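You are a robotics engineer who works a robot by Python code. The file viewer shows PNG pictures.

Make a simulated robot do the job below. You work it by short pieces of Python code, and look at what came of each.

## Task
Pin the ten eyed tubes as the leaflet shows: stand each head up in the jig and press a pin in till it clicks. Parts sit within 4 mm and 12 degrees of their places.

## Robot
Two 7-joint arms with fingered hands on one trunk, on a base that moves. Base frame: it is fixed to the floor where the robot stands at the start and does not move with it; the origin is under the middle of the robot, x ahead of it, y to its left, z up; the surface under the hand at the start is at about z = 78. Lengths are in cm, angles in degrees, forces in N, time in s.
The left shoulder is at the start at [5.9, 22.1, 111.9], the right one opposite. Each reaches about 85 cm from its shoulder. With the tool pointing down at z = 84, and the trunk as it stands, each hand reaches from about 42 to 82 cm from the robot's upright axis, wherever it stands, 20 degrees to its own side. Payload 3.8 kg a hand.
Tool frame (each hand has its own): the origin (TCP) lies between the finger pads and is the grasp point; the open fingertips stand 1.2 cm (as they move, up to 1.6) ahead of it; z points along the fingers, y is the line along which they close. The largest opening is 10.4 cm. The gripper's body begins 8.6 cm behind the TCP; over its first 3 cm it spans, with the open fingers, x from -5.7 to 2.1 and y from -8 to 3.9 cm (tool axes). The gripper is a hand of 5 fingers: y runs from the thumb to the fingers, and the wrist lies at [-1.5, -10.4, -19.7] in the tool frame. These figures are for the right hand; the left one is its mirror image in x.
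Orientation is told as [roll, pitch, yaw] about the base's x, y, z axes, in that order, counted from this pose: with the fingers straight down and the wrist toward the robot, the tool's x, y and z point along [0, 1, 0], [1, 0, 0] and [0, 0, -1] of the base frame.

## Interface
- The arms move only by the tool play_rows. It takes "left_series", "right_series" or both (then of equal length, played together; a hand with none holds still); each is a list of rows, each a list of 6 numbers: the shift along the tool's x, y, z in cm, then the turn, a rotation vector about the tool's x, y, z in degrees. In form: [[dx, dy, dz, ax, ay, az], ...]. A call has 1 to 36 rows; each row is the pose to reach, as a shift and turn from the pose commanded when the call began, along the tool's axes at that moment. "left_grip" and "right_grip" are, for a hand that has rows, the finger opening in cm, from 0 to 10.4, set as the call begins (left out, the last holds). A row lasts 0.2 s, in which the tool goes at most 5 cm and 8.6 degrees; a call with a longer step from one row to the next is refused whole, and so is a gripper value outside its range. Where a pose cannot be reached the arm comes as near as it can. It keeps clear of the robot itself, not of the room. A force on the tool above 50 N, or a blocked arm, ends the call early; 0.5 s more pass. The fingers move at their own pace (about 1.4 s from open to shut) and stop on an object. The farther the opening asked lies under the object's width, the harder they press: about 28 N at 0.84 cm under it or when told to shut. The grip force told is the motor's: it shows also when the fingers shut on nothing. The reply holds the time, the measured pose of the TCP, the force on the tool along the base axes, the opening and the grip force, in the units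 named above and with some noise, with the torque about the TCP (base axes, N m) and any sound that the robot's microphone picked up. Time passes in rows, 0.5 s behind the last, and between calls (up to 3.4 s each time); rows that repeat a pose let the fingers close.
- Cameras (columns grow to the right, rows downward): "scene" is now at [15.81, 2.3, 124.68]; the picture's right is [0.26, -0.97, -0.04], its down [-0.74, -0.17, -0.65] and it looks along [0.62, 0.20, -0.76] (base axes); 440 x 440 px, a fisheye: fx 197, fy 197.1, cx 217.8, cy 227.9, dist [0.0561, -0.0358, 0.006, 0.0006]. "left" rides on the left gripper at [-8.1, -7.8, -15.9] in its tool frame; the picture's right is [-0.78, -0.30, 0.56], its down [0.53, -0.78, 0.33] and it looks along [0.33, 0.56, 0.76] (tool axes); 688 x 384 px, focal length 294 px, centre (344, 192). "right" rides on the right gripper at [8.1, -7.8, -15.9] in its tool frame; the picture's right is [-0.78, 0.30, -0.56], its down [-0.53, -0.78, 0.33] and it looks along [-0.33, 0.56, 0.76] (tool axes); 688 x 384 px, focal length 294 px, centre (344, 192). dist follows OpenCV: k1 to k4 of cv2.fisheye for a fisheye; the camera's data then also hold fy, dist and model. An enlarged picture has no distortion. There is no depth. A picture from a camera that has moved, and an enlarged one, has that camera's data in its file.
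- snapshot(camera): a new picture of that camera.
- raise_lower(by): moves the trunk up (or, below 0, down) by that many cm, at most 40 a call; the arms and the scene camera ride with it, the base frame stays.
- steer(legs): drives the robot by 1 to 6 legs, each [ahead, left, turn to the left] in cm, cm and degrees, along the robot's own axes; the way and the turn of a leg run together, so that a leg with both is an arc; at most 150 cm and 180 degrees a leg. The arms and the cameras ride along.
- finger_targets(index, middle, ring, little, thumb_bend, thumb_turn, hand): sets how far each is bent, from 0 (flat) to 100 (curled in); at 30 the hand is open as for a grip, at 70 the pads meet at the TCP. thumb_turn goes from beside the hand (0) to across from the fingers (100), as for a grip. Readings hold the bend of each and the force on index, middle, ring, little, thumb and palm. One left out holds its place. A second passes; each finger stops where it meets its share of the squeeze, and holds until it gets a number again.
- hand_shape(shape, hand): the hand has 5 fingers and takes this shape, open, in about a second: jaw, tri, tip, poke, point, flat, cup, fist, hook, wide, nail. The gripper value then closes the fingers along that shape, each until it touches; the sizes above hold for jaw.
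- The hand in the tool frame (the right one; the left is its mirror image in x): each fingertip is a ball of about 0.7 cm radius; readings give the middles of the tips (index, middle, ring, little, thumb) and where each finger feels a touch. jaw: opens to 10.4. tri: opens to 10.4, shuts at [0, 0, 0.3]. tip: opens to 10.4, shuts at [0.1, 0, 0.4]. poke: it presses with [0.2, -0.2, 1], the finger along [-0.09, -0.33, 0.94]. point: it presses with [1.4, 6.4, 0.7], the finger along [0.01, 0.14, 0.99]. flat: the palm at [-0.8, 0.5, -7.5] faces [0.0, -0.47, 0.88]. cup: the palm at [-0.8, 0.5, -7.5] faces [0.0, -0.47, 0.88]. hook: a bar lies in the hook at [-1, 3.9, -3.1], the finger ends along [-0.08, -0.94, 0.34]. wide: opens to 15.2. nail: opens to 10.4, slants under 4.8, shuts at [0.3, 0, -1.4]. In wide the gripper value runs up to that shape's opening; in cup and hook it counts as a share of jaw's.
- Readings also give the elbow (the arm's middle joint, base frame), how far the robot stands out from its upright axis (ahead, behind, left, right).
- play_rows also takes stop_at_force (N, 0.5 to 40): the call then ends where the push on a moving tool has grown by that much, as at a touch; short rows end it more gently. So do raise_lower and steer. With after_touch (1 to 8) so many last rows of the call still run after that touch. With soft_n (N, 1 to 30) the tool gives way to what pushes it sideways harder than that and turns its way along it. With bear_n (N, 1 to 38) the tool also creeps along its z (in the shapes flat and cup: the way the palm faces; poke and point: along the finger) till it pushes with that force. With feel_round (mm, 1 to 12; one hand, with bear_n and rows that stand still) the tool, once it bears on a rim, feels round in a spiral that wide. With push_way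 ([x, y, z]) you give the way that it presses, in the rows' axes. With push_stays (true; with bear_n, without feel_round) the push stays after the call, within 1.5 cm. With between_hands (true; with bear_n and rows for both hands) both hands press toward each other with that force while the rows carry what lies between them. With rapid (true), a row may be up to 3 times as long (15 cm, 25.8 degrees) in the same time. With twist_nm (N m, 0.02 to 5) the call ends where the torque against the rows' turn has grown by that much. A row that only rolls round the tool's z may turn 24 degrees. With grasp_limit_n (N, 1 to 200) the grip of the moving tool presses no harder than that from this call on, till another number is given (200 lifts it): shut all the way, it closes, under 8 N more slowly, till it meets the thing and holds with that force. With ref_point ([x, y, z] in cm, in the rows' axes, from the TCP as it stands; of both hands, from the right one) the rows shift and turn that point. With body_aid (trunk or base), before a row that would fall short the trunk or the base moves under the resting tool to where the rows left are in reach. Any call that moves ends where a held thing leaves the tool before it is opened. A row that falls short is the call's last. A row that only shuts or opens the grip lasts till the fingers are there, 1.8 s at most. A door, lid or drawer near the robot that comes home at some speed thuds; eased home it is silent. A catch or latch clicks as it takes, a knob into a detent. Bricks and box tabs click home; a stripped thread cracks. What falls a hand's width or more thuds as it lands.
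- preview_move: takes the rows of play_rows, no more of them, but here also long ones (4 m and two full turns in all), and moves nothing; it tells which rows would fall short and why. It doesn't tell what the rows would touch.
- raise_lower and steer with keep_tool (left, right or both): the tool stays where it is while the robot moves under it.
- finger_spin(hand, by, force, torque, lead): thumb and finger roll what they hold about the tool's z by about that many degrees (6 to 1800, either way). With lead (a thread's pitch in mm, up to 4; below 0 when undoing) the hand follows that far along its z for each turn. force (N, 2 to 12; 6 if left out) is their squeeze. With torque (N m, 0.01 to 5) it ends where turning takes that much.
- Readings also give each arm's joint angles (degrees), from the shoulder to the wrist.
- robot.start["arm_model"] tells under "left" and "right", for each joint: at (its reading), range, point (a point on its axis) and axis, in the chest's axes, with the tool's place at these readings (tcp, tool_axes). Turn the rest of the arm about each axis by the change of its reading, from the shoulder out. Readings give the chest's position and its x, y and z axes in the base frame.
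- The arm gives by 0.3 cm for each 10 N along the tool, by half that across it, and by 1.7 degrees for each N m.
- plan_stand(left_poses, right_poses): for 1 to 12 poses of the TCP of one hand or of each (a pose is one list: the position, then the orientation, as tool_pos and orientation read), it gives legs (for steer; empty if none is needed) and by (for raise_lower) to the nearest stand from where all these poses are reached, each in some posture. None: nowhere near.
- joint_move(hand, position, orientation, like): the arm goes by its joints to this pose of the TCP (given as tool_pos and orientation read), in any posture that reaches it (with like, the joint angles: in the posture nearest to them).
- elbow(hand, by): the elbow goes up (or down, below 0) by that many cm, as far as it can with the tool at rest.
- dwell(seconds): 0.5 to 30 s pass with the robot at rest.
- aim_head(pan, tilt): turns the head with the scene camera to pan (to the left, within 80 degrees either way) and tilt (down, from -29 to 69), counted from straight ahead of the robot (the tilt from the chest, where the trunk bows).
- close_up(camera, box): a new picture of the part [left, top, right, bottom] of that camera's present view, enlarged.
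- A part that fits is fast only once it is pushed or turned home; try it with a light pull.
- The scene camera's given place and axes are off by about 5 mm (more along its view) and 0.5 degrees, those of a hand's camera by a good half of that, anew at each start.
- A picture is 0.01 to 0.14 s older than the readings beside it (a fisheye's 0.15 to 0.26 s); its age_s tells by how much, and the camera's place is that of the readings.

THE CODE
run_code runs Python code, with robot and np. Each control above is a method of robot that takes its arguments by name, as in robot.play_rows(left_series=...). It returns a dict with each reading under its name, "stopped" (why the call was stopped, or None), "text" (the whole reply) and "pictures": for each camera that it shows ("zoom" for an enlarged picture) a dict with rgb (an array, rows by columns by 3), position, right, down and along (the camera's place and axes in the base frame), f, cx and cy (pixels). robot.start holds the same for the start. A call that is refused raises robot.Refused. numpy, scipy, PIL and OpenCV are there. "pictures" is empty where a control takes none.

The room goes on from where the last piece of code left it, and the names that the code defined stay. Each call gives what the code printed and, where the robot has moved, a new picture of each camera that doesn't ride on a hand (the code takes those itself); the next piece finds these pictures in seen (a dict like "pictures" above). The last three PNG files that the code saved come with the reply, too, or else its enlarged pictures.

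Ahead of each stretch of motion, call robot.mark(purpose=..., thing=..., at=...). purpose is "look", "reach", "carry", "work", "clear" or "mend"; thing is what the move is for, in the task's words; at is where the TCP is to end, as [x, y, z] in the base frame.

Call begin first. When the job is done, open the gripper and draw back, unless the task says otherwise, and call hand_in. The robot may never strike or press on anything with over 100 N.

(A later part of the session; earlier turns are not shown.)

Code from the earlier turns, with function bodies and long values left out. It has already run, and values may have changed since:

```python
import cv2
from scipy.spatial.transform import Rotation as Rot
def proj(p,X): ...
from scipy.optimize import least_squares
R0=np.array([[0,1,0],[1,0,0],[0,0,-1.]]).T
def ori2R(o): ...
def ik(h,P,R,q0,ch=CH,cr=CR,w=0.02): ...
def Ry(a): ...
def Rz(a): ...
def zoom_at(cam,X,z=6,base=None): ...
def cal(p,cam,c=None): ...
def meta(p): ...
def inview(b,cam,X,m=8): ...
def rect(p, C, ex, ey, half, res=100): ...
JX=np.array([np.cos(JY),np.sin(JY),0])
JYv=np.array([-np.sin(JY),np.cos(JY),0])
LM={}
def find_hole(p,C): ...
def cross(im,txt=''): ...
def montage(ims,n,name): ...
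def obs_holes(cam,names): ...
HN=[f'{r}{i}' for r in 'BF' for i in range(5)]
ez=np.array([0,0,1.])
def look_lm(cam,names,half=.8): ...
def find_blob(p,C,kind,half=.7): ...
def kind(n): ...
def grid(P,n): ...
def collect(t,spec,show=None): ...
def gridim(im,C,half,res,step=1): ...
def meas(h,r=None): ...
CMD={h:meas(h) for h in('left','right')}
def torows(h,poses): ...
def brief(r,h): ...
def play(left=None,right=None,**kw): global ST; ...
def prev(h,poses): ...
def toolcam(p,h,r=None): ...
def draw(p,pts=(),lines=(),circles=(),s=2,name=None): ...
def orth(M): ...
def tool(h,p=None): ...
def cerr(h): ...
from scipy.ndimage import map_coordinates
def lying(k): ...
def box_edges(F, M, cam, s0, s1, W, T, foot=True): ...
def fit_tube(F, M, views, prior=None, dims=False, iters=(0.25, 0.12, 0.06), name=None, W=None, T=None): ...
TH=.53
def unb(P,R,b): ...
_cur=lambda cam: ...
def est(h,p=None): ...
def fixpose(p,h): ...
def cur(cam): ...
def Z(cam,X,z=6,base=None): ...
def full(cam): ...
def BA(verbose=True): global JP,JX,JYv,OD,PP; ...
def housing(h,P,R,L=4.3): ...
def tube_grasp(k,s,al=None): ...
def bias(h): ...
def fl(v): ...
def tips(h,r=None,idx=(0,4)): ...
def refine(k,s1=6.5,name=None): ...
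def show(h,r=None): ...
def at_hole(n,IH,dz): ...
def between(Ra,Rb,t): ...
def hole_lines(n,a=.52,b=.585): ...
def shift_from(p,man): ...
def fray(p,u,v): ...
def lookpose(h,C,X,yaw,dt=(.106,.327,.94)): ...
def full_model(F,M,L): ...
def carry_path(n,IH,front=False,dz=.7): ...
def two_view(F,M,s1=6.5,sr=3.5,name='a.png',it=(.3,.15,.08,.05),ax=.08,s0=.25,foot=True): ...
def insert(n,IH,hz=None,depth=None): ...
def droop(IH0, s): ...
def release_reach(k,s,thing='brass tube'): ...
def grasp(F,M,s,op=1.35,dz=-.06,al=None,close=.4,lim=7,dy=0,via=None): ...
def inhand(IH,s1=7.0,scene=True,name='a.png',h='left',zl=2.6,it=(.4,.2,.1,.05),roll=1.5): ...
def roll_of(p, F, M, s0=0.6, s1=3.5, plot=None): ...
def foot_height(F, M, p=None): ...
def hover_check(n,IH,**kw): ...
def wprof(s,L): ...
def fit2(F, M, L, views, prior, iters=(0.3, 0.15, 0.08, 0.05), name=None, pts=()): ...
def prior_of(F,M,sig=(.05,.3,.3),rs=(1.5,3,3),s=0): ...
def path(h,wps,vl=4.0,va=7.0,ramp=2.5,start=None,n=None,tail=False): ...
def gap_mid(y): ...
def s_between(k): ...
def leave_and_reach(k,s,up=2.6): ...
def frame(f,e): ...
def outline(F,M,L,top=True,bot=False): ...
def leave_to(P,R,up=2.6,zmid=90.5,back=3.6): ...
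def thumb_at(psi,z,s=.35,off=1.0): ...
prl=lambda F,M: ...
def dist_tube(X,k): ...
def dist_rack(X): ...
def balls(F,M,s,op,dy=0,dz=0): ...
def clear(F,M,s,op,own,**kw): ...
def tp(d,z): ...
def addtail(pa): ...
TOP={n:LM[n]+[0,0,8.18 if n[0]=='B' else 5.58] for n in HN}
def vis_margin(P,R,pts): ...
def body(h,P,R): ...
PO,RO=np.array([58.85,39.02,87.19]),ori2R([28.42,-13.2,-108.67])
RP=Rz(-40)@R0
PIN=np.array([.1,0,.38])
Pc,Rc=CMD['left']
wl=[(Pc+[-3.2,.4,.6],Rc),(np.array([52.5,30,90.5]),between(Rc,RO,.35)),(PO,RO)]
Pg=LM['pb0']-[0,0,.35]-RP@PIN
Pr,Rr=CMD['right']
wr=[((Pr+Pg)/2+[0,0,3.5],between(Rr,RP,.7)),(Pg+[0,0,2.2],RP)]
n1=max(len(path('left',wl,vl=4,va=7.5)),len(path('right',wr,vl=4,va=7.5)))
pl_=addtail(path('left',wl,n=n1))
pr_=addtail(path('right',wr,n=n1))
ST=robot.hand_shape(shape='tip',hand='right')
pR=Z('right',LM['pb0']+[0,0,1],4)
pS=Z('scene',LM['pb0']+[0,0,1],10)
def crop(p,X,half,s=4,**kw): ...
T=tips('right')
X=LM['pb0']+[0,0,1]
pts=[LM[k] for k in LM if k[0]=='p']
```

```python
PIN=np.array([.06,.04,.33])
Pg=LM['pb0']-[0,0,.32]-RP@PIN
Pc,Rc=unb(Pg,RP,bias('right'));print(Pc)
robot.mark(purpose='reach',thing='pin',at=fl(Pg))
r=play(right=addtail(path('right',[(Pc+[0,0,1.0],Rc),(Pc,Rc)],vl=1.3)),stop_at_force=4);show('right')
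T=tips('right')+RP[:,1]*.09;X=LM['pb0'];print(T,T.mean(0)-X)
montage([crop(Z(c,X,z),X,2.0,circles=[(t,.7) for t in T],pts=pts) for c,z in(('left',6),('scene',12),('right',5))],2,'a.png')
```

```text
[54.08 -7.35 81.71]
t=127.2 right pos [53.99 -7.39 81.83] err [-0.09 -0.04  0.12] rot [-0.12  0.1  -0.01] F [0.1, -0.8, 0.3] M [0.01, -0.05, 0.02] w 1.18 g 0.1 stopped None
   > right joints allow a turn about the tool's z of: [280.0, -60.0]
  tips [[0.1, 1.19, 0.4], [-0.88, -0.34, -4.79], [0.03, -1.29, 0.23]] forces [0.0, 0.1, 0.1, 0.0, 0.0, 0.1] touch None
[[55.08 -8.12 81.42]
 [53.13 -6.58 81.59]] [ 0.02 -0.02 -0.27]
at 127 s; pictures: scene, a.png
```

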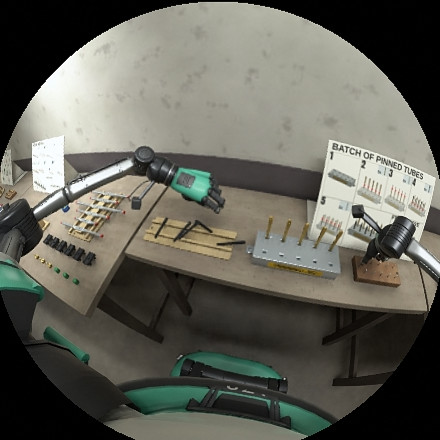

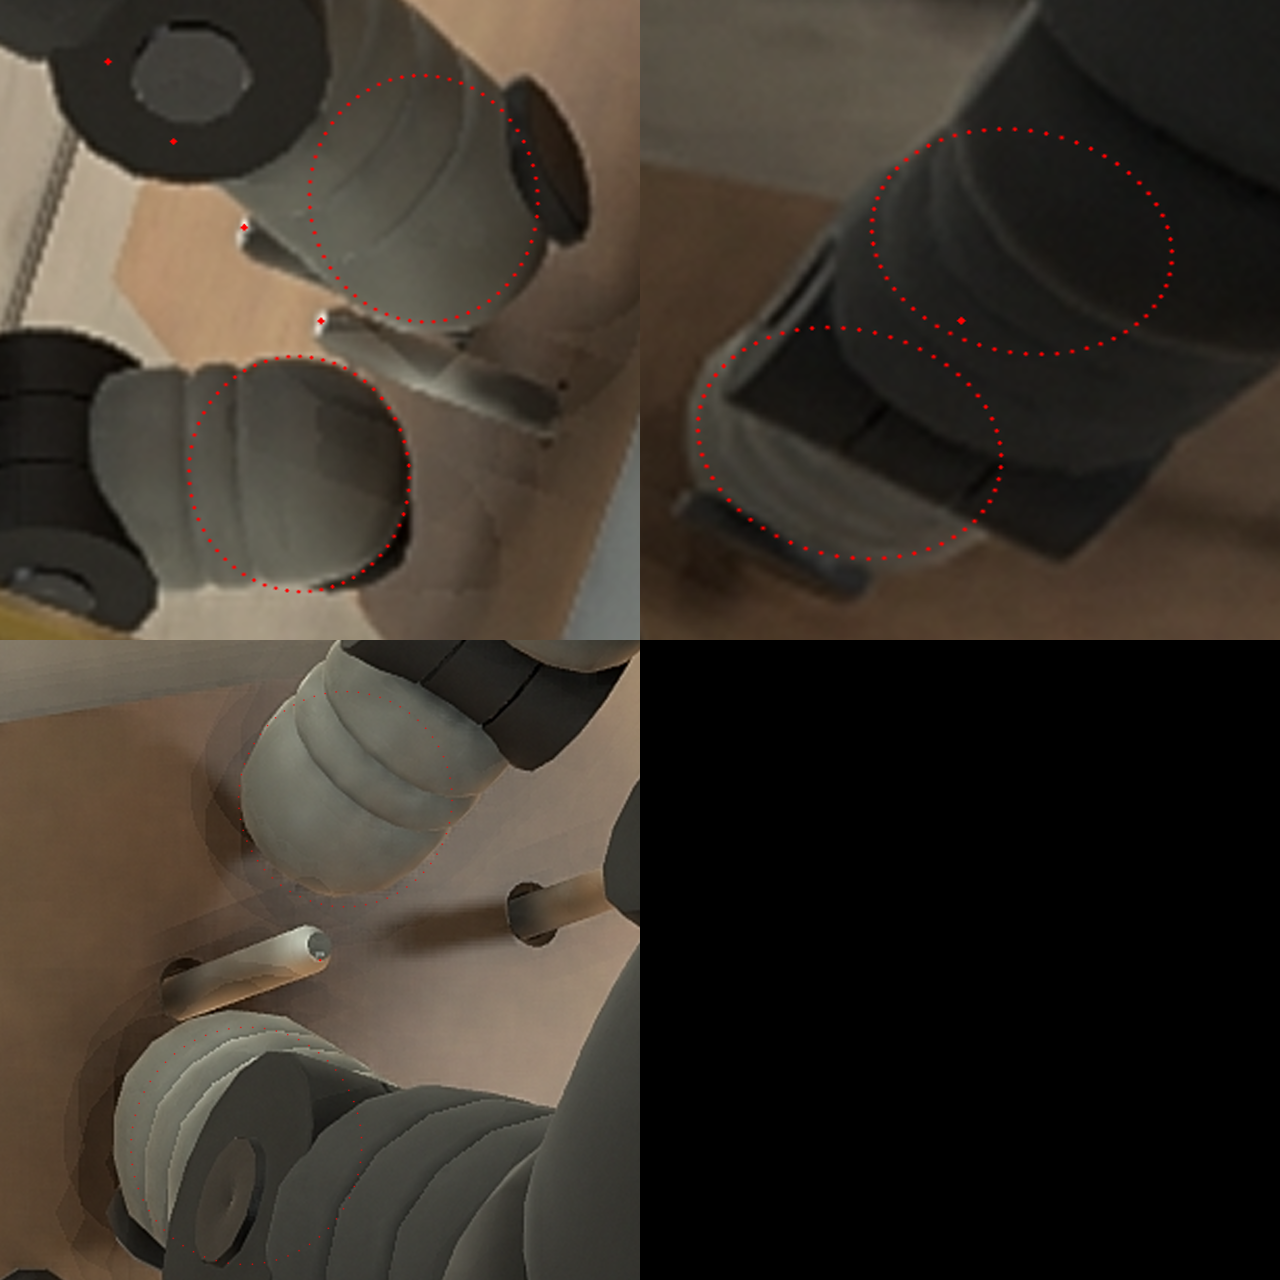

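```python
r=play(right=[CMD['right']],right_grip=.05,grasp_limit_n=4);show('right')
T=tips('right')+RP[:,1]*.09;X=LM['pb0'];print(T,T.mean(0)-X)
montage([crop(Z(c,X,z),X,2.0,circles=[(t,.7) for t in T],pts=pts) for c,z in(('left',6),('right',5))],2,'a.png')
```

```text
t=128.6 right pos [54.03 -7.39 81.8 ] err [-0.05 -0.04  0.09] rot [-0.12  0.1  -0.01] F [-0.8, -1.0, -0.4] M [-0.03, -0.02, 0.01] w 0.0 g 3.7 stopped None
   > left_mean force: [0.02, -0.05, -0.06]
   > right_mean force: [0.15, -0.07, 0.37]
   > right joints allow a turn about the tool's z of: [280.0, -60.0]
  tips [[0.1, 0.5, 0.41], [-0.92, -0.34, -5.21], [0.06, -0.9, 0.38]] forces [4.3, 0.1, 0.1, 0.0, 3.6, 0.0] touch [[0.12, -0.08, 0.36], None, None, None, [0.13, -0.28, 0.2]]
[[54.58 -7.68 81.38]
 [53.48 -6.81 81.41]] [-0.06  0.09 -0.38]
at 129 s; pictures: scene, a.png
```

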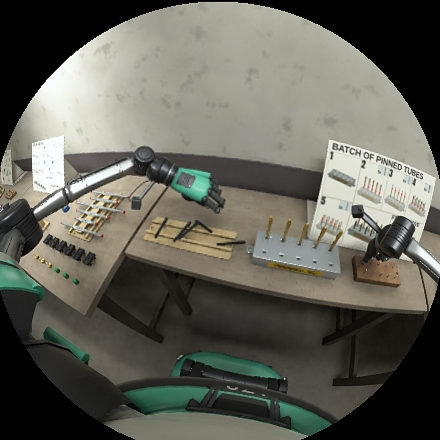

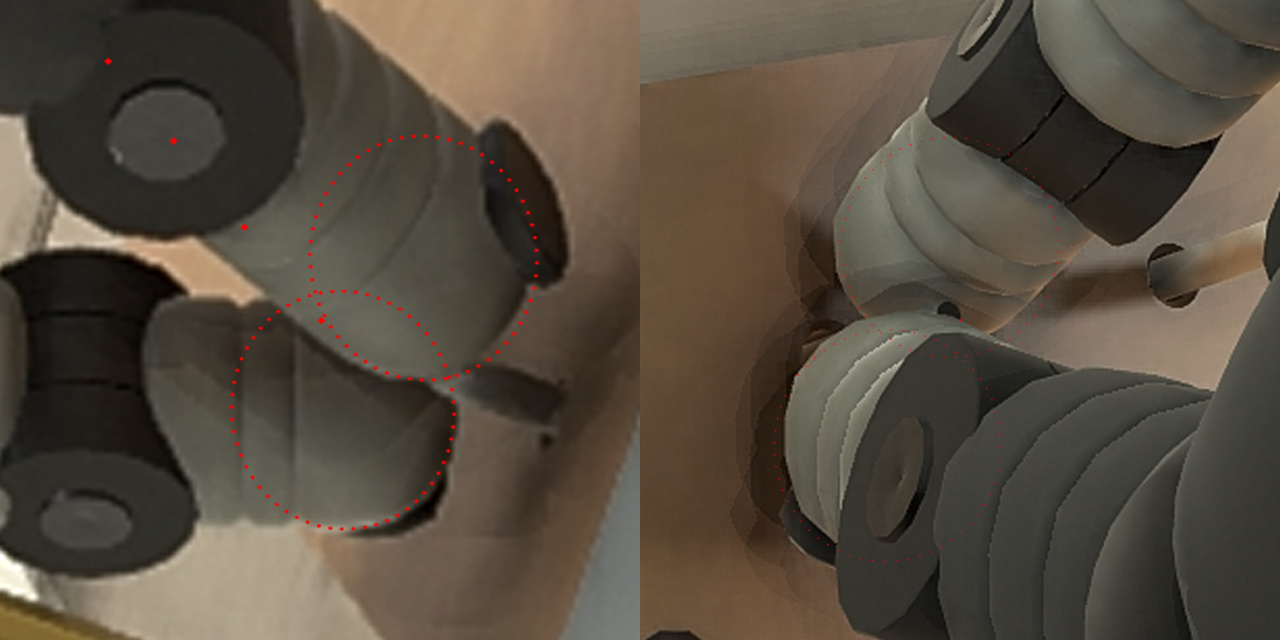

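```python
P,R=est('right');HP=R.T@(LM['pb0']-P);print('pin top in tool',HP)
Pc,Rc=CMD['right'];Ph=TOP['B4']+[0,0,3.3]-RP@HP
pa=[(Pc+[0,0,.4],Rc),(Pc+[0,0,1.1],Rc)]
pa+=path('right',[(Pc+[0,.3,4],Rc),(np.array([Ph[0]-.3,Ph[1]-6,Ph[2]-1]),RP),(Ph+[0,-1.5,.9],RP),(Ph,RP)],vl=3.8,start=pa[-1],tail=True)
print(len(pa),[p.round(1).tolist() for p,_ in pa])
robot.mark(purpose='carry',thing='pin',at=fl(Ph))
r=play(right=pa);show('right')
P,R=est('right');X=TOP['B4']+[0,0,1]
pp=[TOP['B4'],P+R@HP,P+R@HP-[0,0,2.2]]
montage([crop(Z(c,X,z),X,2.2,pts=pp) for c,z in(('left',6),('scene',12),('right',4))],2,'a.png')
```

```text
pin top in tool [ 0.05 -0.01  0.02]
11 [[54.1, -7.3, 82.1], [54.1, -7.3, 82.8], [54.1, -7.3, 83.4], [54.1, -7.1, 85.3], [54.2, -6.0, 88.1], [54.4, -3.6, 91.0], [54.7, -0.5, 93.2], [54.9, 2.3, 94.4], [54.9, 4.0, 94.0], [54.9, 4.4, 93.6], [54.9, 4.4, 93.6]]
t=131.1 right pos [54.72  4.46 93.51] err [-0.21  0.02 -0.05] rot [-0.08  0.06  0.  ] F [-0.1, 0.2, 0.0] M [0.01, 0.0, 0.0] w 0.0 g 4.2 stopped None
   > right joints allow a turn about the tool's z of: [270.0, -80.0]
  tips [[0.18, 0.5, 0.41], [-0.9, -0.39, -5.52], [0.06, -0.9, 0.38]] forces [3.8, 0.0, 0.1, 0.1, 3.9, 0.0] touch [[0.1, 0.03, 0.38], None, None, None, [0.08, -0.27, 0.28]]
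at 131 s; pictures: scene, a.png
```

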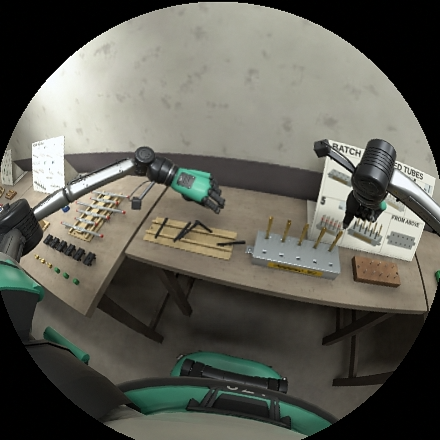

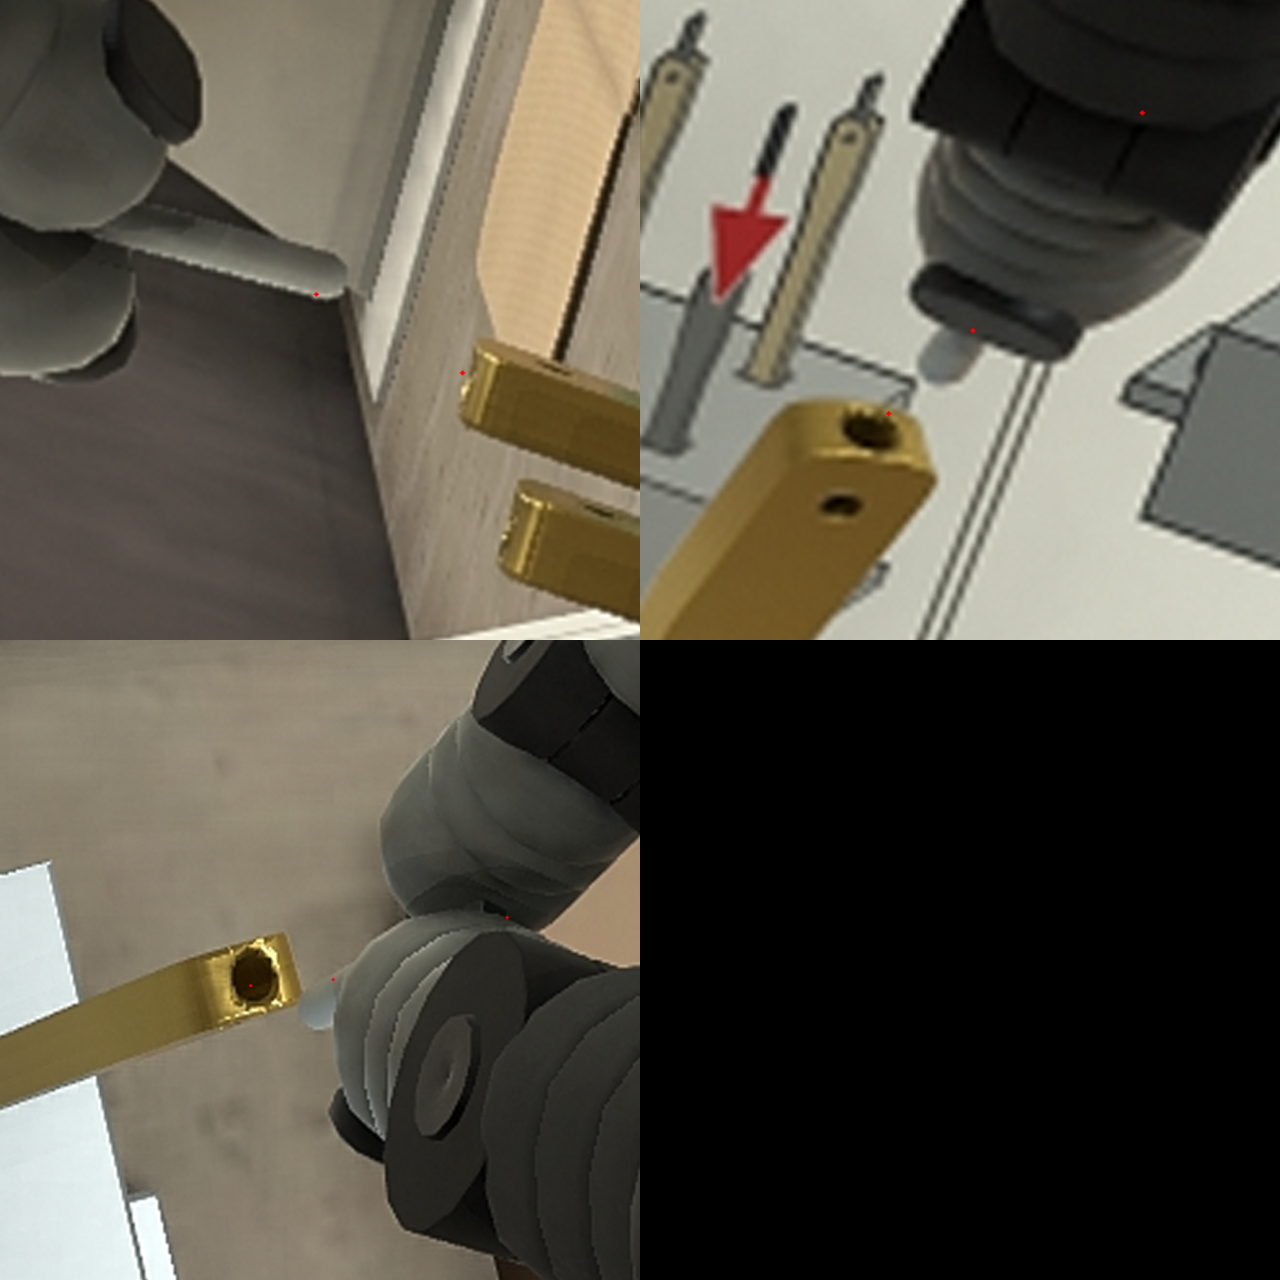

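```python
RPIN=.15;LP=2.35
def vrect(p,X0,ha=1.3,b0=-1.7,b1=2.7,res=100):
    d=X0-p['position'];d/=np.linalg.norm(d);a=np.cross(d,ez);a/=np.linalg.norm(a);b=np.cross(a,d)
    A=np.arange(-ha,ha+1e-6,1/res);B=np.arange(b1,b0-1e-6,-1/res)
    X=X0+A[None,:,None]*a+B[:,None,None]*b;uv=proj(p,X).astype(np.float32)
    im=cv2.remap(np.asarray(p['rgb']).astype(np.float32),uv[...,0]-.5,uv[...,1]-.5,cv2.INTER_CUBIC)
    def to(Y):
        w=np.array(Y)-p['position'];k=((X0-p['position'])@d)/(w@d);Q=p['position']+w*np.expand_dims(k,-1)-X0;return np.stack([Q@a,Q@b],-1)
    return dict(im=im,a=a,b=b,d=d,X0=X0,px=lambda ab:np.stack([(ab[...,0]+ha)*res,(b1-ab[...,1])*res],-1),to=to,C=np.array(p['position']),p=p)
def grads(V,s=1.5):
    g=cv2.GaussianBlur(np.log(np.clip(V['im'],0,255)+25),(0,0),s);V['gx']=np.gradient(g,axis=1);V['gy']=-np.gradient(g,axis=0)
def escore(V,ab,nn):
    u=V['px'](ab);m=lambda G:np.stack([map_coordinates(G[...,c],[u[...,1],u[...,0]],order=1,mode='nearest') for c in range(3)],-1)
    return np.sqrt(np.linalg.norm(m(V['gx'])*nn[...,:1]+m(V['gy'])*nn[...,1:],axis=-1))
def tube_off(V,rng=.25):
    zs=np.linspace(-.45,-1.55,14);co=np.array([sw*(.45-.012)*JYv+sn*(TH/2-.012)*JX for sw in(-1,1) for sn in(-1,1)]);k=co@V['a']
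    E=[V['to'](V['X0']+co[j]+zs[:,None]*ez) for j in(k.argmin(),k.argmax())];o=np.arange(-rng,rng,.005)
    S=[escore(V,e[None]+o[:,None,None]*[1,0],np.array([1.,0])).mean(1) for e in E]
    i=(S[0]+S[1]).argmax();w=np.abs(o-o[i])<.05;e=[o[w][s[w].argmax()] for s in S]
    V['E']=[E[0]+[e[0],0],E[1]+[e[1],0]];V['off']=np.mean(e);V['dw']=e[1]-e[0];return V['off']
def cap_pts(c,t,vis,arc=(-90,90)):
    u=np.array([np.sin(t),np.cos(t)]);n=np.array([u[1],-u[0]]);th=np.radians(np.linspace(arc[0],arc[1],13))
    N=[np.sin(x)*n-np.cos(x)*u for x in th];Q=[RPIN*x for x in N]
    for sd,l in zip((-1,1),vis):
        for s in np.arange(.04,l,.04): Q.append(sd*RPIN*n+s*u);N.append(sd*n)
    return np.array(Q),np.array(N)
def pin_in_view(V,C0,U0,vis,rng=.3,tr=0,arc=(-90,90)):
    c0=V['to'](C0);d=V['to'](C0+U0)-c0;t0=np.arctan2(d[0],d[1]);best=(-1,)
    for st,rg in((.02,rng),(.005,.03)):
        g=np.arange(-rg,rg+1e-6,st);G=np.stack(np.meshgrid(g,g),-1).reshape(-1,2)+c0
        for t in t0+np.radians(np.arange(-tr,tr+.01,1. if st>.01 else .25)):
            Q,N=cap_pts(0,t,vis,arc);s=escore(V,G[:,None]+Q[None],N[None]).mean(1);i=s.argmax()
            if s[i]>best[0]: best=(s[i],G[i],t)
        c0,t0=best[1],best[2];tr=min(tr,1)
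    V['c'],V['t']=c0,t0;V['Q']=c0+cap_pts(0,t0,vis,arc)[0];return best[0]
def vshow(Vs,name,extra=()):
    out=[]
    for V in Vs:
        im=cv2.resize(np.clip(V['im'],0,255).astype(np.uint8),None,fx=1.75,fy=1.75,interpolation=cv2.INTER_CUBIC)
        if V.get('gam'): im=(255*(im/255.)**V['gam']).astype(np.uint8)
        f=lambda ab:tuple(np.round(((V['px'](np.array(ab))+.5)*1.75-.5)*16).astype(int))
        for q in list(V.get('Q',[]))+[e for E in V.get('E',[]) for e in E]: cv2.circle(im,f(q),14,(255,0,0),-1,cv2.LINE_AA,4)
        if 'off' in V: cv2.line(im,f([V['off'],-.25]),f([V['off'],.25]),(0,255,0),1,cv2.LINE_AA,4)
        for X in extra: cv2.circle(im,f(V['to'](X)+[V.get('off',0),0]),32,(0,120,255),-1,cv2.LINE_AA,4)
        out.append(im)
    montage(out,3,name)
def pin_measure(n,HP,HU,name='a.png',rng=.3,cams=('left','scene','right'),vis={'left':(1.1,1.1),'scene':(.16,.16),'right':(.02,.02)}):
    P,R=est('right');Tp=P+R@HP;U=R@HU;C0=Tp-(LP-RPIN)*U;X0=TOP[n];Vs=[]
    for c in cams:
        V=vrect(Z(c,X0+[0,0,.6],12 if c=='scene' else 6),X0);grads(V,2 if c!='right' else 1.3);V['cam']=c;tube_off(V)
        if n[0]=='F': V['gam']=.6
        s=pin_in_view(V,C0+V['off']*V['a'],U,vis[c],rng,tr=7 if c=='left' else 0,arc=(-70,70) if c=='right' else (-90,90));Vs.append(V)
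        print(f"  {c}: tube off {V['off']:.3f} dw {V['dw']:.3f} pin lateral {V['c'][0]-V['off']:.3f} b {V['c'][1]:.2f} tilt {np.degrees(V['t']):.1f} score {s:.3f}")
    def res(x):
        C,U_=x[:3],np.r_[x[3:],1];U_=U_/np.linalg.norm(U_);r=[]
        for V in Vs:
            c=V['to'](C);r+=[(c[0]-V['c'][0]+V['off'])/.02,(c[1]-V['c'][1])/.07]
            if V['cam']=='left': d=V['to'](C+U_)-c;r.append(np.degrees(np.arctan2(d[0],d[1])-V['t'])/.8)
        return np.r_[r,(C+(LP-RPIN)*U_-Tp)/[.07,.07,.3]]
    s=least_squares(res,np.r_[C0,U[:2]/U[2]]);C=s.x[:3];U=np.r_[s.x[3:],1];U/=np.linalg.norm(U)
    tip=C-RPIN*U;print('  res',s.fun.round(1).tolist());print('  tip-bore',(tip-X0).round(3).tolist(),'axis',U.round(3).tolist(),'top-pred',C+(LP-RPIN)*U-Tp)
    vshow(Vs,name,[C])
    return tip,U,Vs
HU=np.array([0,0,-1.]);tip,U,Vs=pin_measure('B4',HP,HU)
```

```text
left: tube off -0.022 dw -0.025 pin lateral 0.307 b 1.03 tilt -4.5 score 0.422
  scene: tube off -0.010 dw 0.020 pin lateral -0.200 b 0.85 tilt -0.0 score 0.379
  right: tube off -0.045 dw -0.040 pin lateral 0.046 b 0.32 tilt 0.4 score 0.424
  res [-7.5, 1.7, 0.9, 0.8, -2.4, 6.9, -0.2, 2.0, 0.3, 0.3]
  tip-bore [-0.218, 0.358, 1.035] axis [0.089, -0.152, 0.984] top-pred [0.14 0.02 0.08]
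at 131 s; pictures: a.png
```

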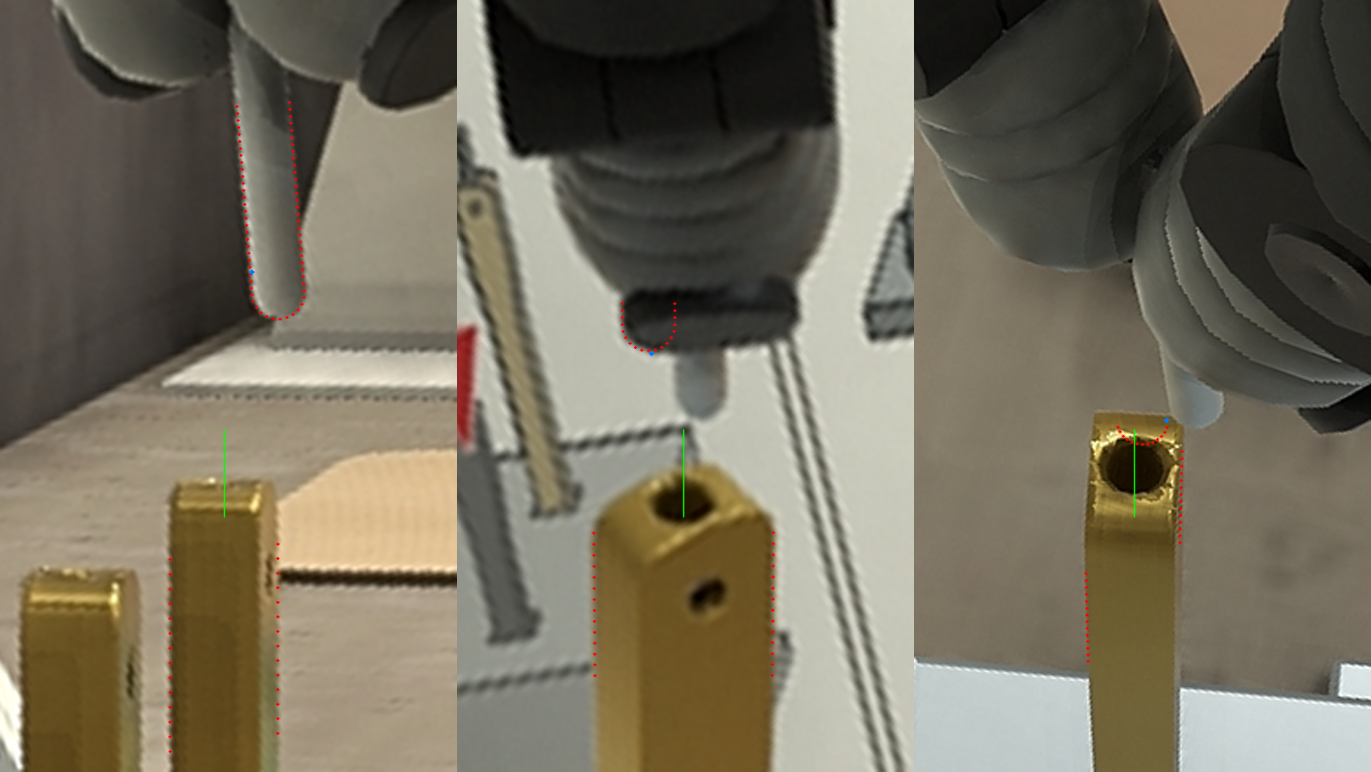

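```python
def inner_col(V,G):
    o=np.array([[0,0],[.06,0],[-.06,0],[0,-.06]]);u=V['px'](G[:,None]+o[None])
    return np.stack([map_coordinates(V['im'][...,c],[u[...,1],u[...,0]],order=1,mode='nearest') for c in range(3)],-1)
PCOL={'scene':np.array([135,136,132.]),'right':np.array([150,160,163.])}
def pin_in_view(V,c0,t0,vis,rng=(.3,.3),tr=0,arc=(-90,90)):
    best=(-9,)
    for st,rg in((.015,rng),(.005,(.025,.025))):
        G=np.stack(np.meshgrid(np.arange(-rg[0],rg[0]+1e-6,st),np.arange(-rg[1],rg[1]+1e-6,st)),-1).reshape(-1,2)+c0
        pen=0
        if V['cam'] in PCOL and st>.01: pen=np.clip(np.linalg.norm(inner_col(V,G)-PCOL[V['cam']],axis=-1).mean(1)-45,0,None)/150
        for t in t0+np.radians(np.arange(-tr,tr+.01,1. if st>.01 else .25)):
            Q,N=cap_pts(0,t,vis,arc);s=np.minimum(escore(V,G[:,None]+Q[None],N[None]),.3 if st>.01 else .6).mean(1)-pen;i=s.argmax()
            if s[i]>best[0] : best=(s[i],G[i],t)
        c0,t0=best[1],best[2];tr=min(tr,1);sc=best[0];best=(-9,)
    V['c'],V['t']=c0,t0;V['Q']=c0+cap_pts(0,t0,vis,arc)[0];return sc
BOFF={'left':-.05,'scene':-.15,'right':.03}
def pin_measure(n,HP,HU,name='a.png',hint={},cams=('left','scene','right'),vis={'left':(1.1,1.1),'scene':(.16,.16),'right':(.02,.02)}):
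    P,R=est('right');Tp=P+R@HP;U=R@HU;C0=Tp-(LP-RPIN)*U;X0=TOP[n];Vs=[]
    def res(x):
        C,U_=x[:3],np.r_[x[3:],1];U_=U_/np.linalg.norm(U_);r=[]
        for V in Vs:
            c=V['to'](C);r+=[(c[0]-V['c'][0]+V['off'])/.02,(c[1]-V['c'][1]+BOFF[V['cam']])/.07]
            if V['cam']=='left': d=V['to'](C+U_)-c;r.append(np.degrees(np.arctan2(d[0],d[1])-V['t'])/.8)
        return np.r_[r,(C+(LP-RPIN)*U_-Tp)/[.07,.07,.3],(x[3:]-U0[:2])/.12]
    U0=U.copy();C=C0
    for c in cams:
        V=vrect(Z(c,X0+[0,0,.6],12 if c=='scene' else 6),X0);grads(V,2 if c!='right' else 1.3);V['cam']=c;tube_off(V)
        if n[0]=='F': V['gam']=.6
        c0=V['to'](C);d=V['to'](C+U)-c0;c0=c0+[V['off'],BOFF[c]];rng={'left':(.35,.3),'scene':(.3,.2),'right':(.12,.2)}[c]
        if c in hint: c0=np.array([hint[c][0]/1.75/100-1.3-(457/175)*cams.index(c),2.7-hint[c][1]/175]);rng=(.04,.04)
        s=pin_in_view(V,c0,np.arctan2(d[0],d[1]),vis[c],rng,tr=8 if c=='left' else 0,arc=(-90,70) if c=='right' else (-90,90));Vs.append(V)
        print(f"  {c}: tube off {V['off']:.3f} dw {V['dw']:.3f} pin lateral {V['c'][0]-V['off']:.3f} b {V['c'][1]:.2f} tilt {np.degrees(V['t']):.1f} score {s:.3f}")
        s=least_squares(res,np.r_[C,U[:2]/U[2]]);C=s.x[:3];U=np.r_[s.x[3:],1];U/=np.linalg.norm(U)
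    tip=C-RPIN*U;print('  res',s.fun.round(1).tolist());print('  tip-bore',(tip-X0).round(3).tolist(),'axis',U.round(3).tolist(),'top-pred',C+(LP-RPIN)*U-Tp)
    vshow(Vs,name,[C])
    return tip,U,Vs
tip,U,Vs=pin_measure('B4',HP,HU)
```

```text
left: tube off -0.022 dw -0.025 pin lateral 0.307 b 1.03 tilt -4.8 score 0.423
  scene: tube off -0.010 dw 0.020 pin lateral 0.101 b 0.47 tilt -3.6 score 0.351
  right: tube off -0.045 dw -0.040 pin lateral 0.348 b 0.40 tilt -7.3 score 0.301
  res [0.6, -0.4, 0.2, -0.3, -0.2, -0.4, 1.1, 0.2, 0.2, -0.0, 0.7, -0.4]
  tip-bore [-0.348, 0.103, 0.918] axis [0.089, -0.046, 0.995] top-pred [ 0.01  0.01 -0.01]
at 131 s; pictures: a.png
```

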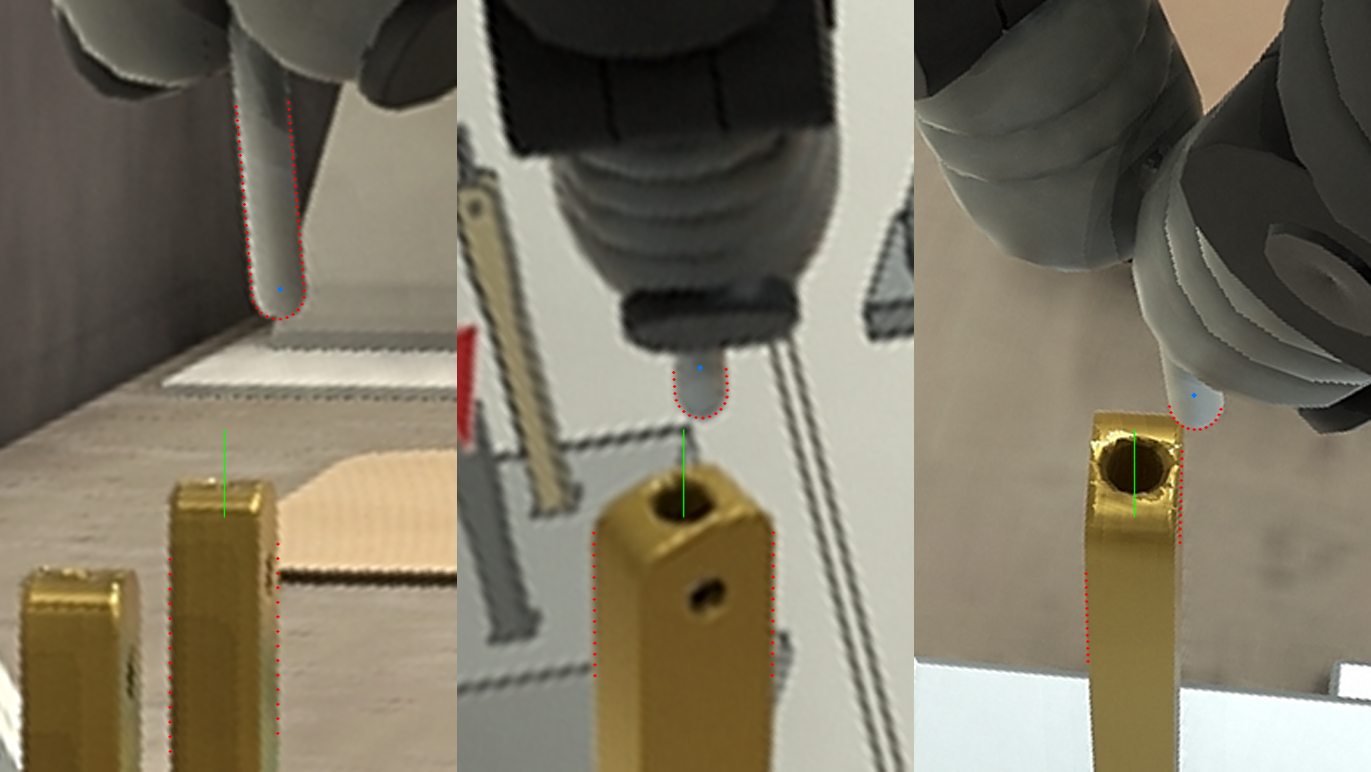

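```python
def pin_align(n,tip,U,gap=.2,gain=1.0):
    Q=Rot.align_vectors([ez],[U])[0];Q=Rot.from_rotvec(Q.as_rotvec()*gain).as_matrix()
    Pc,Rc=CMD['right'];return TOP[n]+[0,0,gap]+Q@(Pc-tip),Q@Rc
def pin_inhand(tip,U):
    P,R=est('right');return R.T@(tip+LP*U-P),R.T@U
HP,HU=pin_inhand(tip,U);print(HP,HU)
Pn,Rn=pin_align('B4',tip,U);Pc,Rc=CMD['right']
pa=[(Pc+(Pn-Pc)*[.6,.6,.35],between(Rc,Rn,.55)),(Pc+(Pn-Pc)*[.95,.95,.85],between(Rc,Rn,.95)),(Pn,Rn)]
r=play(right=pa);show('right')
tip,U,Vs=pin_measure('B4',HP,HU)
```

```text
[ 0.07 -0.01  0.03] [ 0.02  0.1  -0.99]
t=132.2 right pos [55.05  4.55 92.94] err [-0.02  0.1   0.07] rot [ 0.13 -0.09 -0.02] F [-0.5, -0.7, 0.7] M [-0.03, 0.0, -0.02] w 0.0 g 4.2 stopped None
   > right joints allow a turn about the tool's z of: [260.0, -80.0]
  tips [[0.18, 0.5, 0.41], [-0.9, -0.39, -5.52], [0.06, -0.9, 0.38]] forces [3.8, 0.0, 0.1, 0.0, 3.8, 0.0] touch [[0.13, 0.02, 0.39], None, None, None, [0.03, -0.36, 0.31]]
  left: tube off -0.012 dw -0.025 pin lateral -0.186 b 0.37 tilt -0.1 score 0.377
  scene: tube off -0.005 dw 0.020 pin lateral -0.077 b 0.26 tilt 0.2 score 0.281
  right: tube off -0.010 dw -0.020 pin lateral -0.248 b 0.14 tilt -0.7 score 0.237
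  res [-1.2, -0.9, 0.4, -0.7, -0.2, 1.9, 2.1, 0.8, 0.0, -0.4, -0.1, 0.4]
  tip-bore [0.218, -0.031, 0.2] axis [-0.01, 0.04, 0.999] top-pred [ 0.06  0.   -0.11]
at 132 s; pictures: scene, a.png
```

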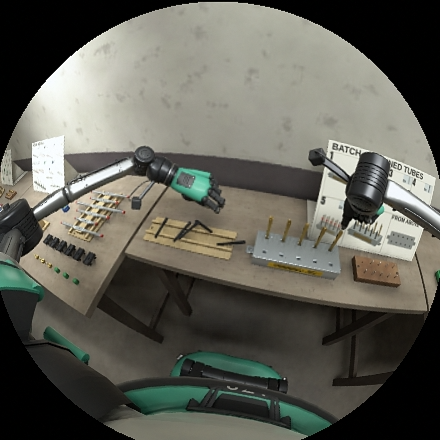

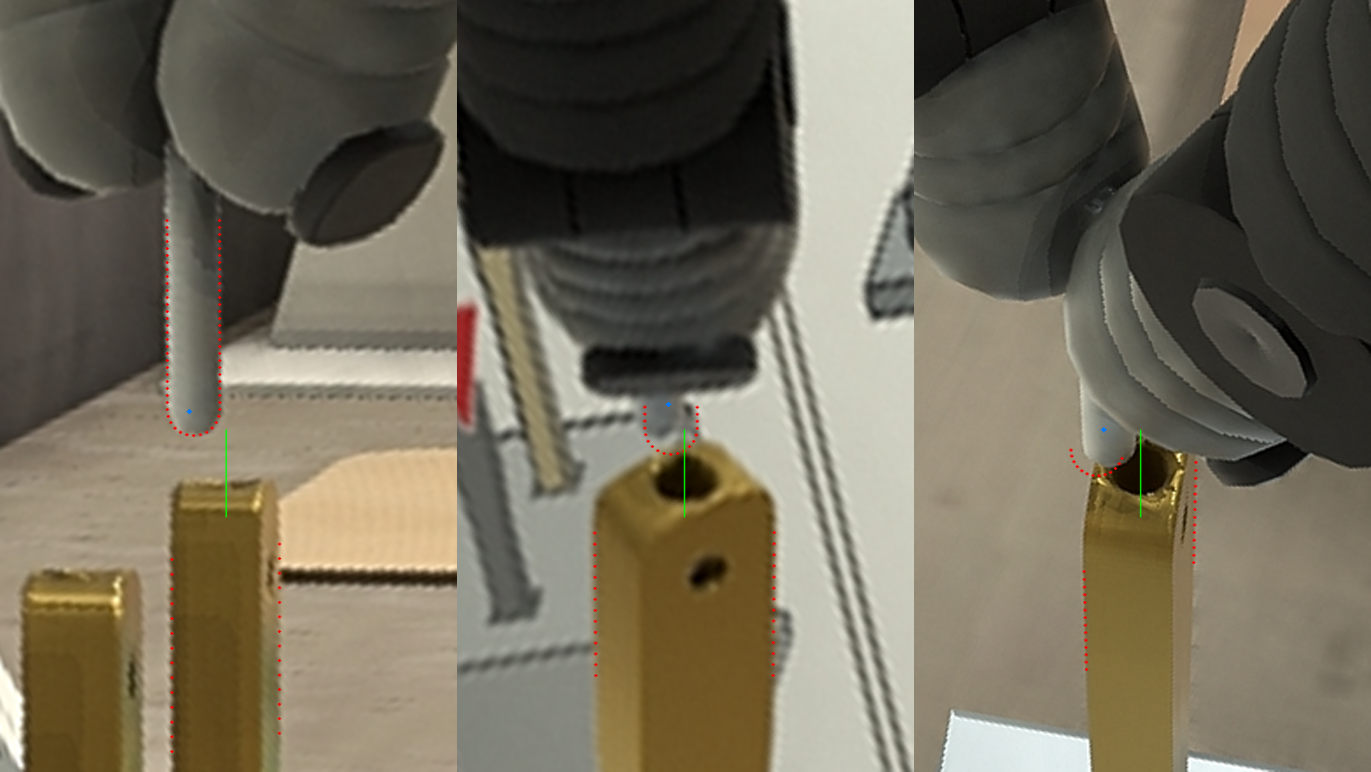

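```python
tip=TOP['B4']+[.18,.02,.2];U=np.array([0,.01,1.]);HP,HU=pin_inhand(tip,U)
Pc,Rc=CMD['right'];Pn=Pc+[-.17,-.02,-.2]
r=play(right=[(Pc+[-.16,-.02,-.1],Rc),(Pn,Rc)]);show('right')
tip,U,Vs=pin_measure('B4',HP,HU)
```

```text
t=133.0 right pos [54.82  4.44 92.76] err [-0.08  0.01  0.09] rot [ 0.13 -0.09  0.08] F [0.9, 0.2, -0.3] M [0.0, 0.01, -0.02] w 0.0 g 4.0 stopped None
   > right joints allow a turn about the tool's z of: [260.0, -80.0]
  tips [[0.18, 0.5, 0.41], [-0.9, -0.39, -5.52], [0.06, -0.9, 0.38]] forces [3.8, 0.0, 0.0, 0.0, 3.8, 0.0] touch [[0.07, 0.01, 0.42], None, None, None, [0.09, -0.26, 0.3]]
  left: tube off -0.017 dw -0.025 pin lateral 0.022 b 0.15 tilt -0.3 score 0.352
  scene: tube off 0.015 dw 0.020 pin lateral 0.329 b 0.20 tilt -0.7 score 0.234
  right: tube off 0.035 dw -0.020 pin lateral -0.071 b 0.31 tilt -1.3 score 0.291
  res [-2.5, -0.4, 0.6, -0.9, -0.9, 3.4, 2.0, 1.4, -0.2, -0.2, -0.2, 1.4]
  tip-bore [0.092, -0.446, -0.023] axis [-0.027, 0.178, 0.984] top-pred [ 0.1  -0.02 -0.07]
at 133 s; pictures: scene, a.png
```

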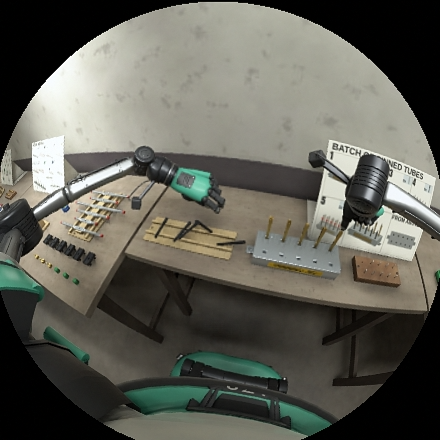

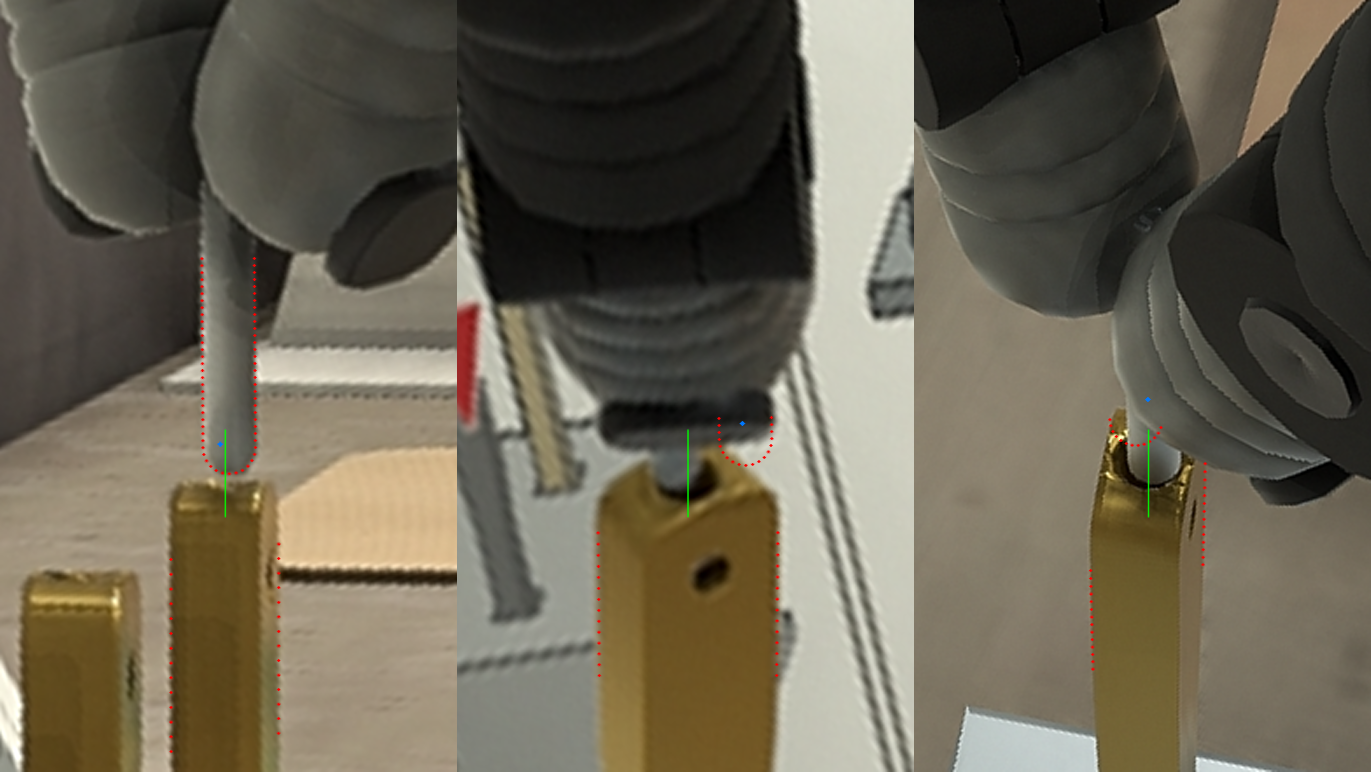

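```python
tip=TOP['B4']+[0,0,.02];HP,HU=pin_inhand(tip,ez)
Pc,Rc=CMD['right'];z0=est('right')[0][2]
robot.mark(purpose='work',thing='pin',at=fl(Pc-[0,0,1.3]))
r=play(right=[(Pc-[0,0,z],Rc) for z in (.15,.35,.55,.75,.95,1.15,1.3)],stop_at_force=3);show('right')
print('went',z0-est('right')[0][2])
def look3(n,name='a.png',extra=()):
    Vs=[]
    for c in ('left','scene','right'):
        V=vrect(Z(c,TOP[n]+[0,0,.6],12 if c=='scene' else 6),TOP[n]);grads(V,2);tube_off(V);V['cam']=c;Vs.append(V)
        if n[0]=='F': V['gam']=.6
    vshow(Vs,name,extra);print([round(V['off'],2) for V in Vs]);return Vs
Vs=look3('B4')
```

```text
t=134.8 right pos [54.78  4.5  92.01] err [0. 0. 0.] rot [0. 0. 0.] F [0.7, 0.6, -0.5] M [-0.04, 0.0, 0.01] w 0.0 g 3.9 stopped stopped in row 7 (right hand): the force on the tool changed by as much as was asked; the commanded pose now lies on the row's line, as far along as the tool got
   > right joints allow a turn about the tool's z of: [260.0, -80.0]
   > stopped in row 7 (right hand): the force on the tool changed by as much as was asked; the commanded pose now lies on the row's line, as far along as the tool got
  tips [[0.18, 0.5, 0.41], [-0.9, -0.39, -5.52], [0.06, -0.9, 0.38]] forces [4.0, 0.0, 0.0, 0.0, 4.0, 0.0] touch [[0.05, 0.04, 0.41], None, None, None, [0.13, -0.28, 0.28]]
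went 0.6821245424567621
[np.float64(-0.01), np.float64(-0.06), np.float64(0.06)]
at 135 s; pictures: scene, a.png
```

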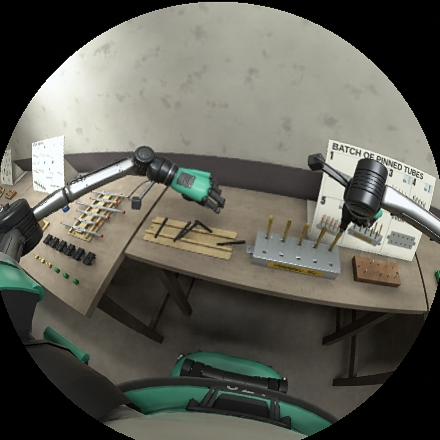

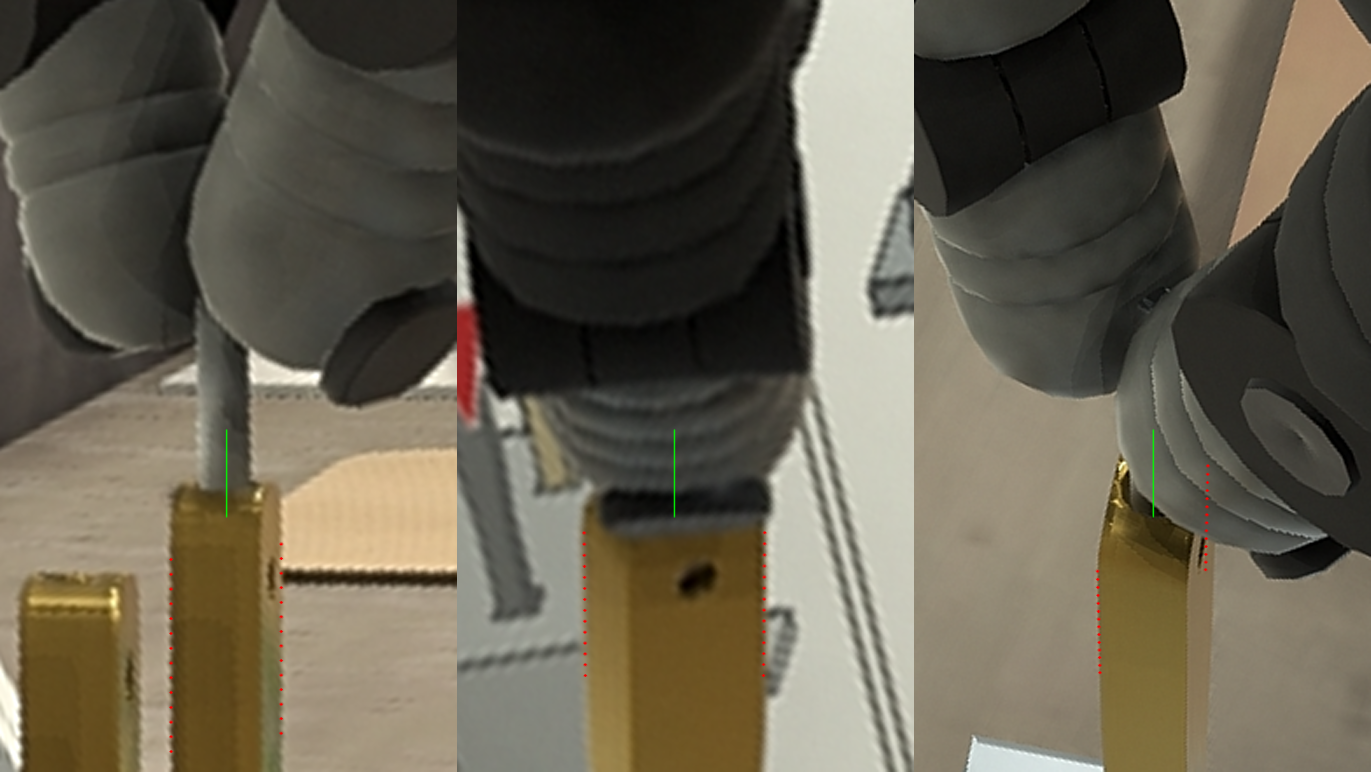

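```python
Pc,Rc=CMD['right']
r=play(right=[(Pc-[0,0,z],Rc) for z in (.2,.4,.55,.7,.8)],stop_at_force=12);show('right')
print('went',z0-est('right')[0][2]);print([k for k in r.keys()])
Vs=look3('B4')
```

```text
t=136.5 right pos [54.88  4.21 91.23] err [ 0.1  -0.29  0.02] rot [-0.06 -0.08 -0.2 ] F [-1.3, -2.2, 2.1] M [0.05, 0.0, -0.03] w 0.0 g 4.3 stopped None
   > right joints allow a turn about the tool's z of: [260.0, -80.0]
  tips [[0.26, 0.32, 0.46], [-0.87, -0.43, -5.37], [-0.06, -0.49, 0.2]] forces [2.5, 0.1, 0.0, 0.0, 1.9, 0.0] touch [[0.6, 0.08, 0.36], None, None, None, [0.45, -0.19, 0.28]]
went 1.509780332451811
['stopped', 'text', 'time', 'left_tool_pos', 'left_orientation', 'left_ft_force', 'left_moment', 'left_gripper_width', 'left_grip_force', 'left_shape', 'left_bend', 'left_finger forces', 'left_fingertips', 'left_joint angles', 'left_elbow', 'right_tool_pos', 'right_orientation', 'right_ft_force', 'right_moment', 'right_gripper_width', 'right_grip_force', 'right_shape', 'right_bend', 'right_finger forces', 'right_fingertips', 'right_touch', 'right_joint angles', 'right_elbow', "right joints allow a turn about the tool's z of", 'trunk travel left (down, up)', 'robot x, y, heading', 'stands out', 'chest position', 'chest axes', 'head pan, tilt', 'pictures']
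[np.float64(-0.25), np.float64(-0.11), np.float64(-0.23)]
at 136 s; pictures: scene, a.png
```

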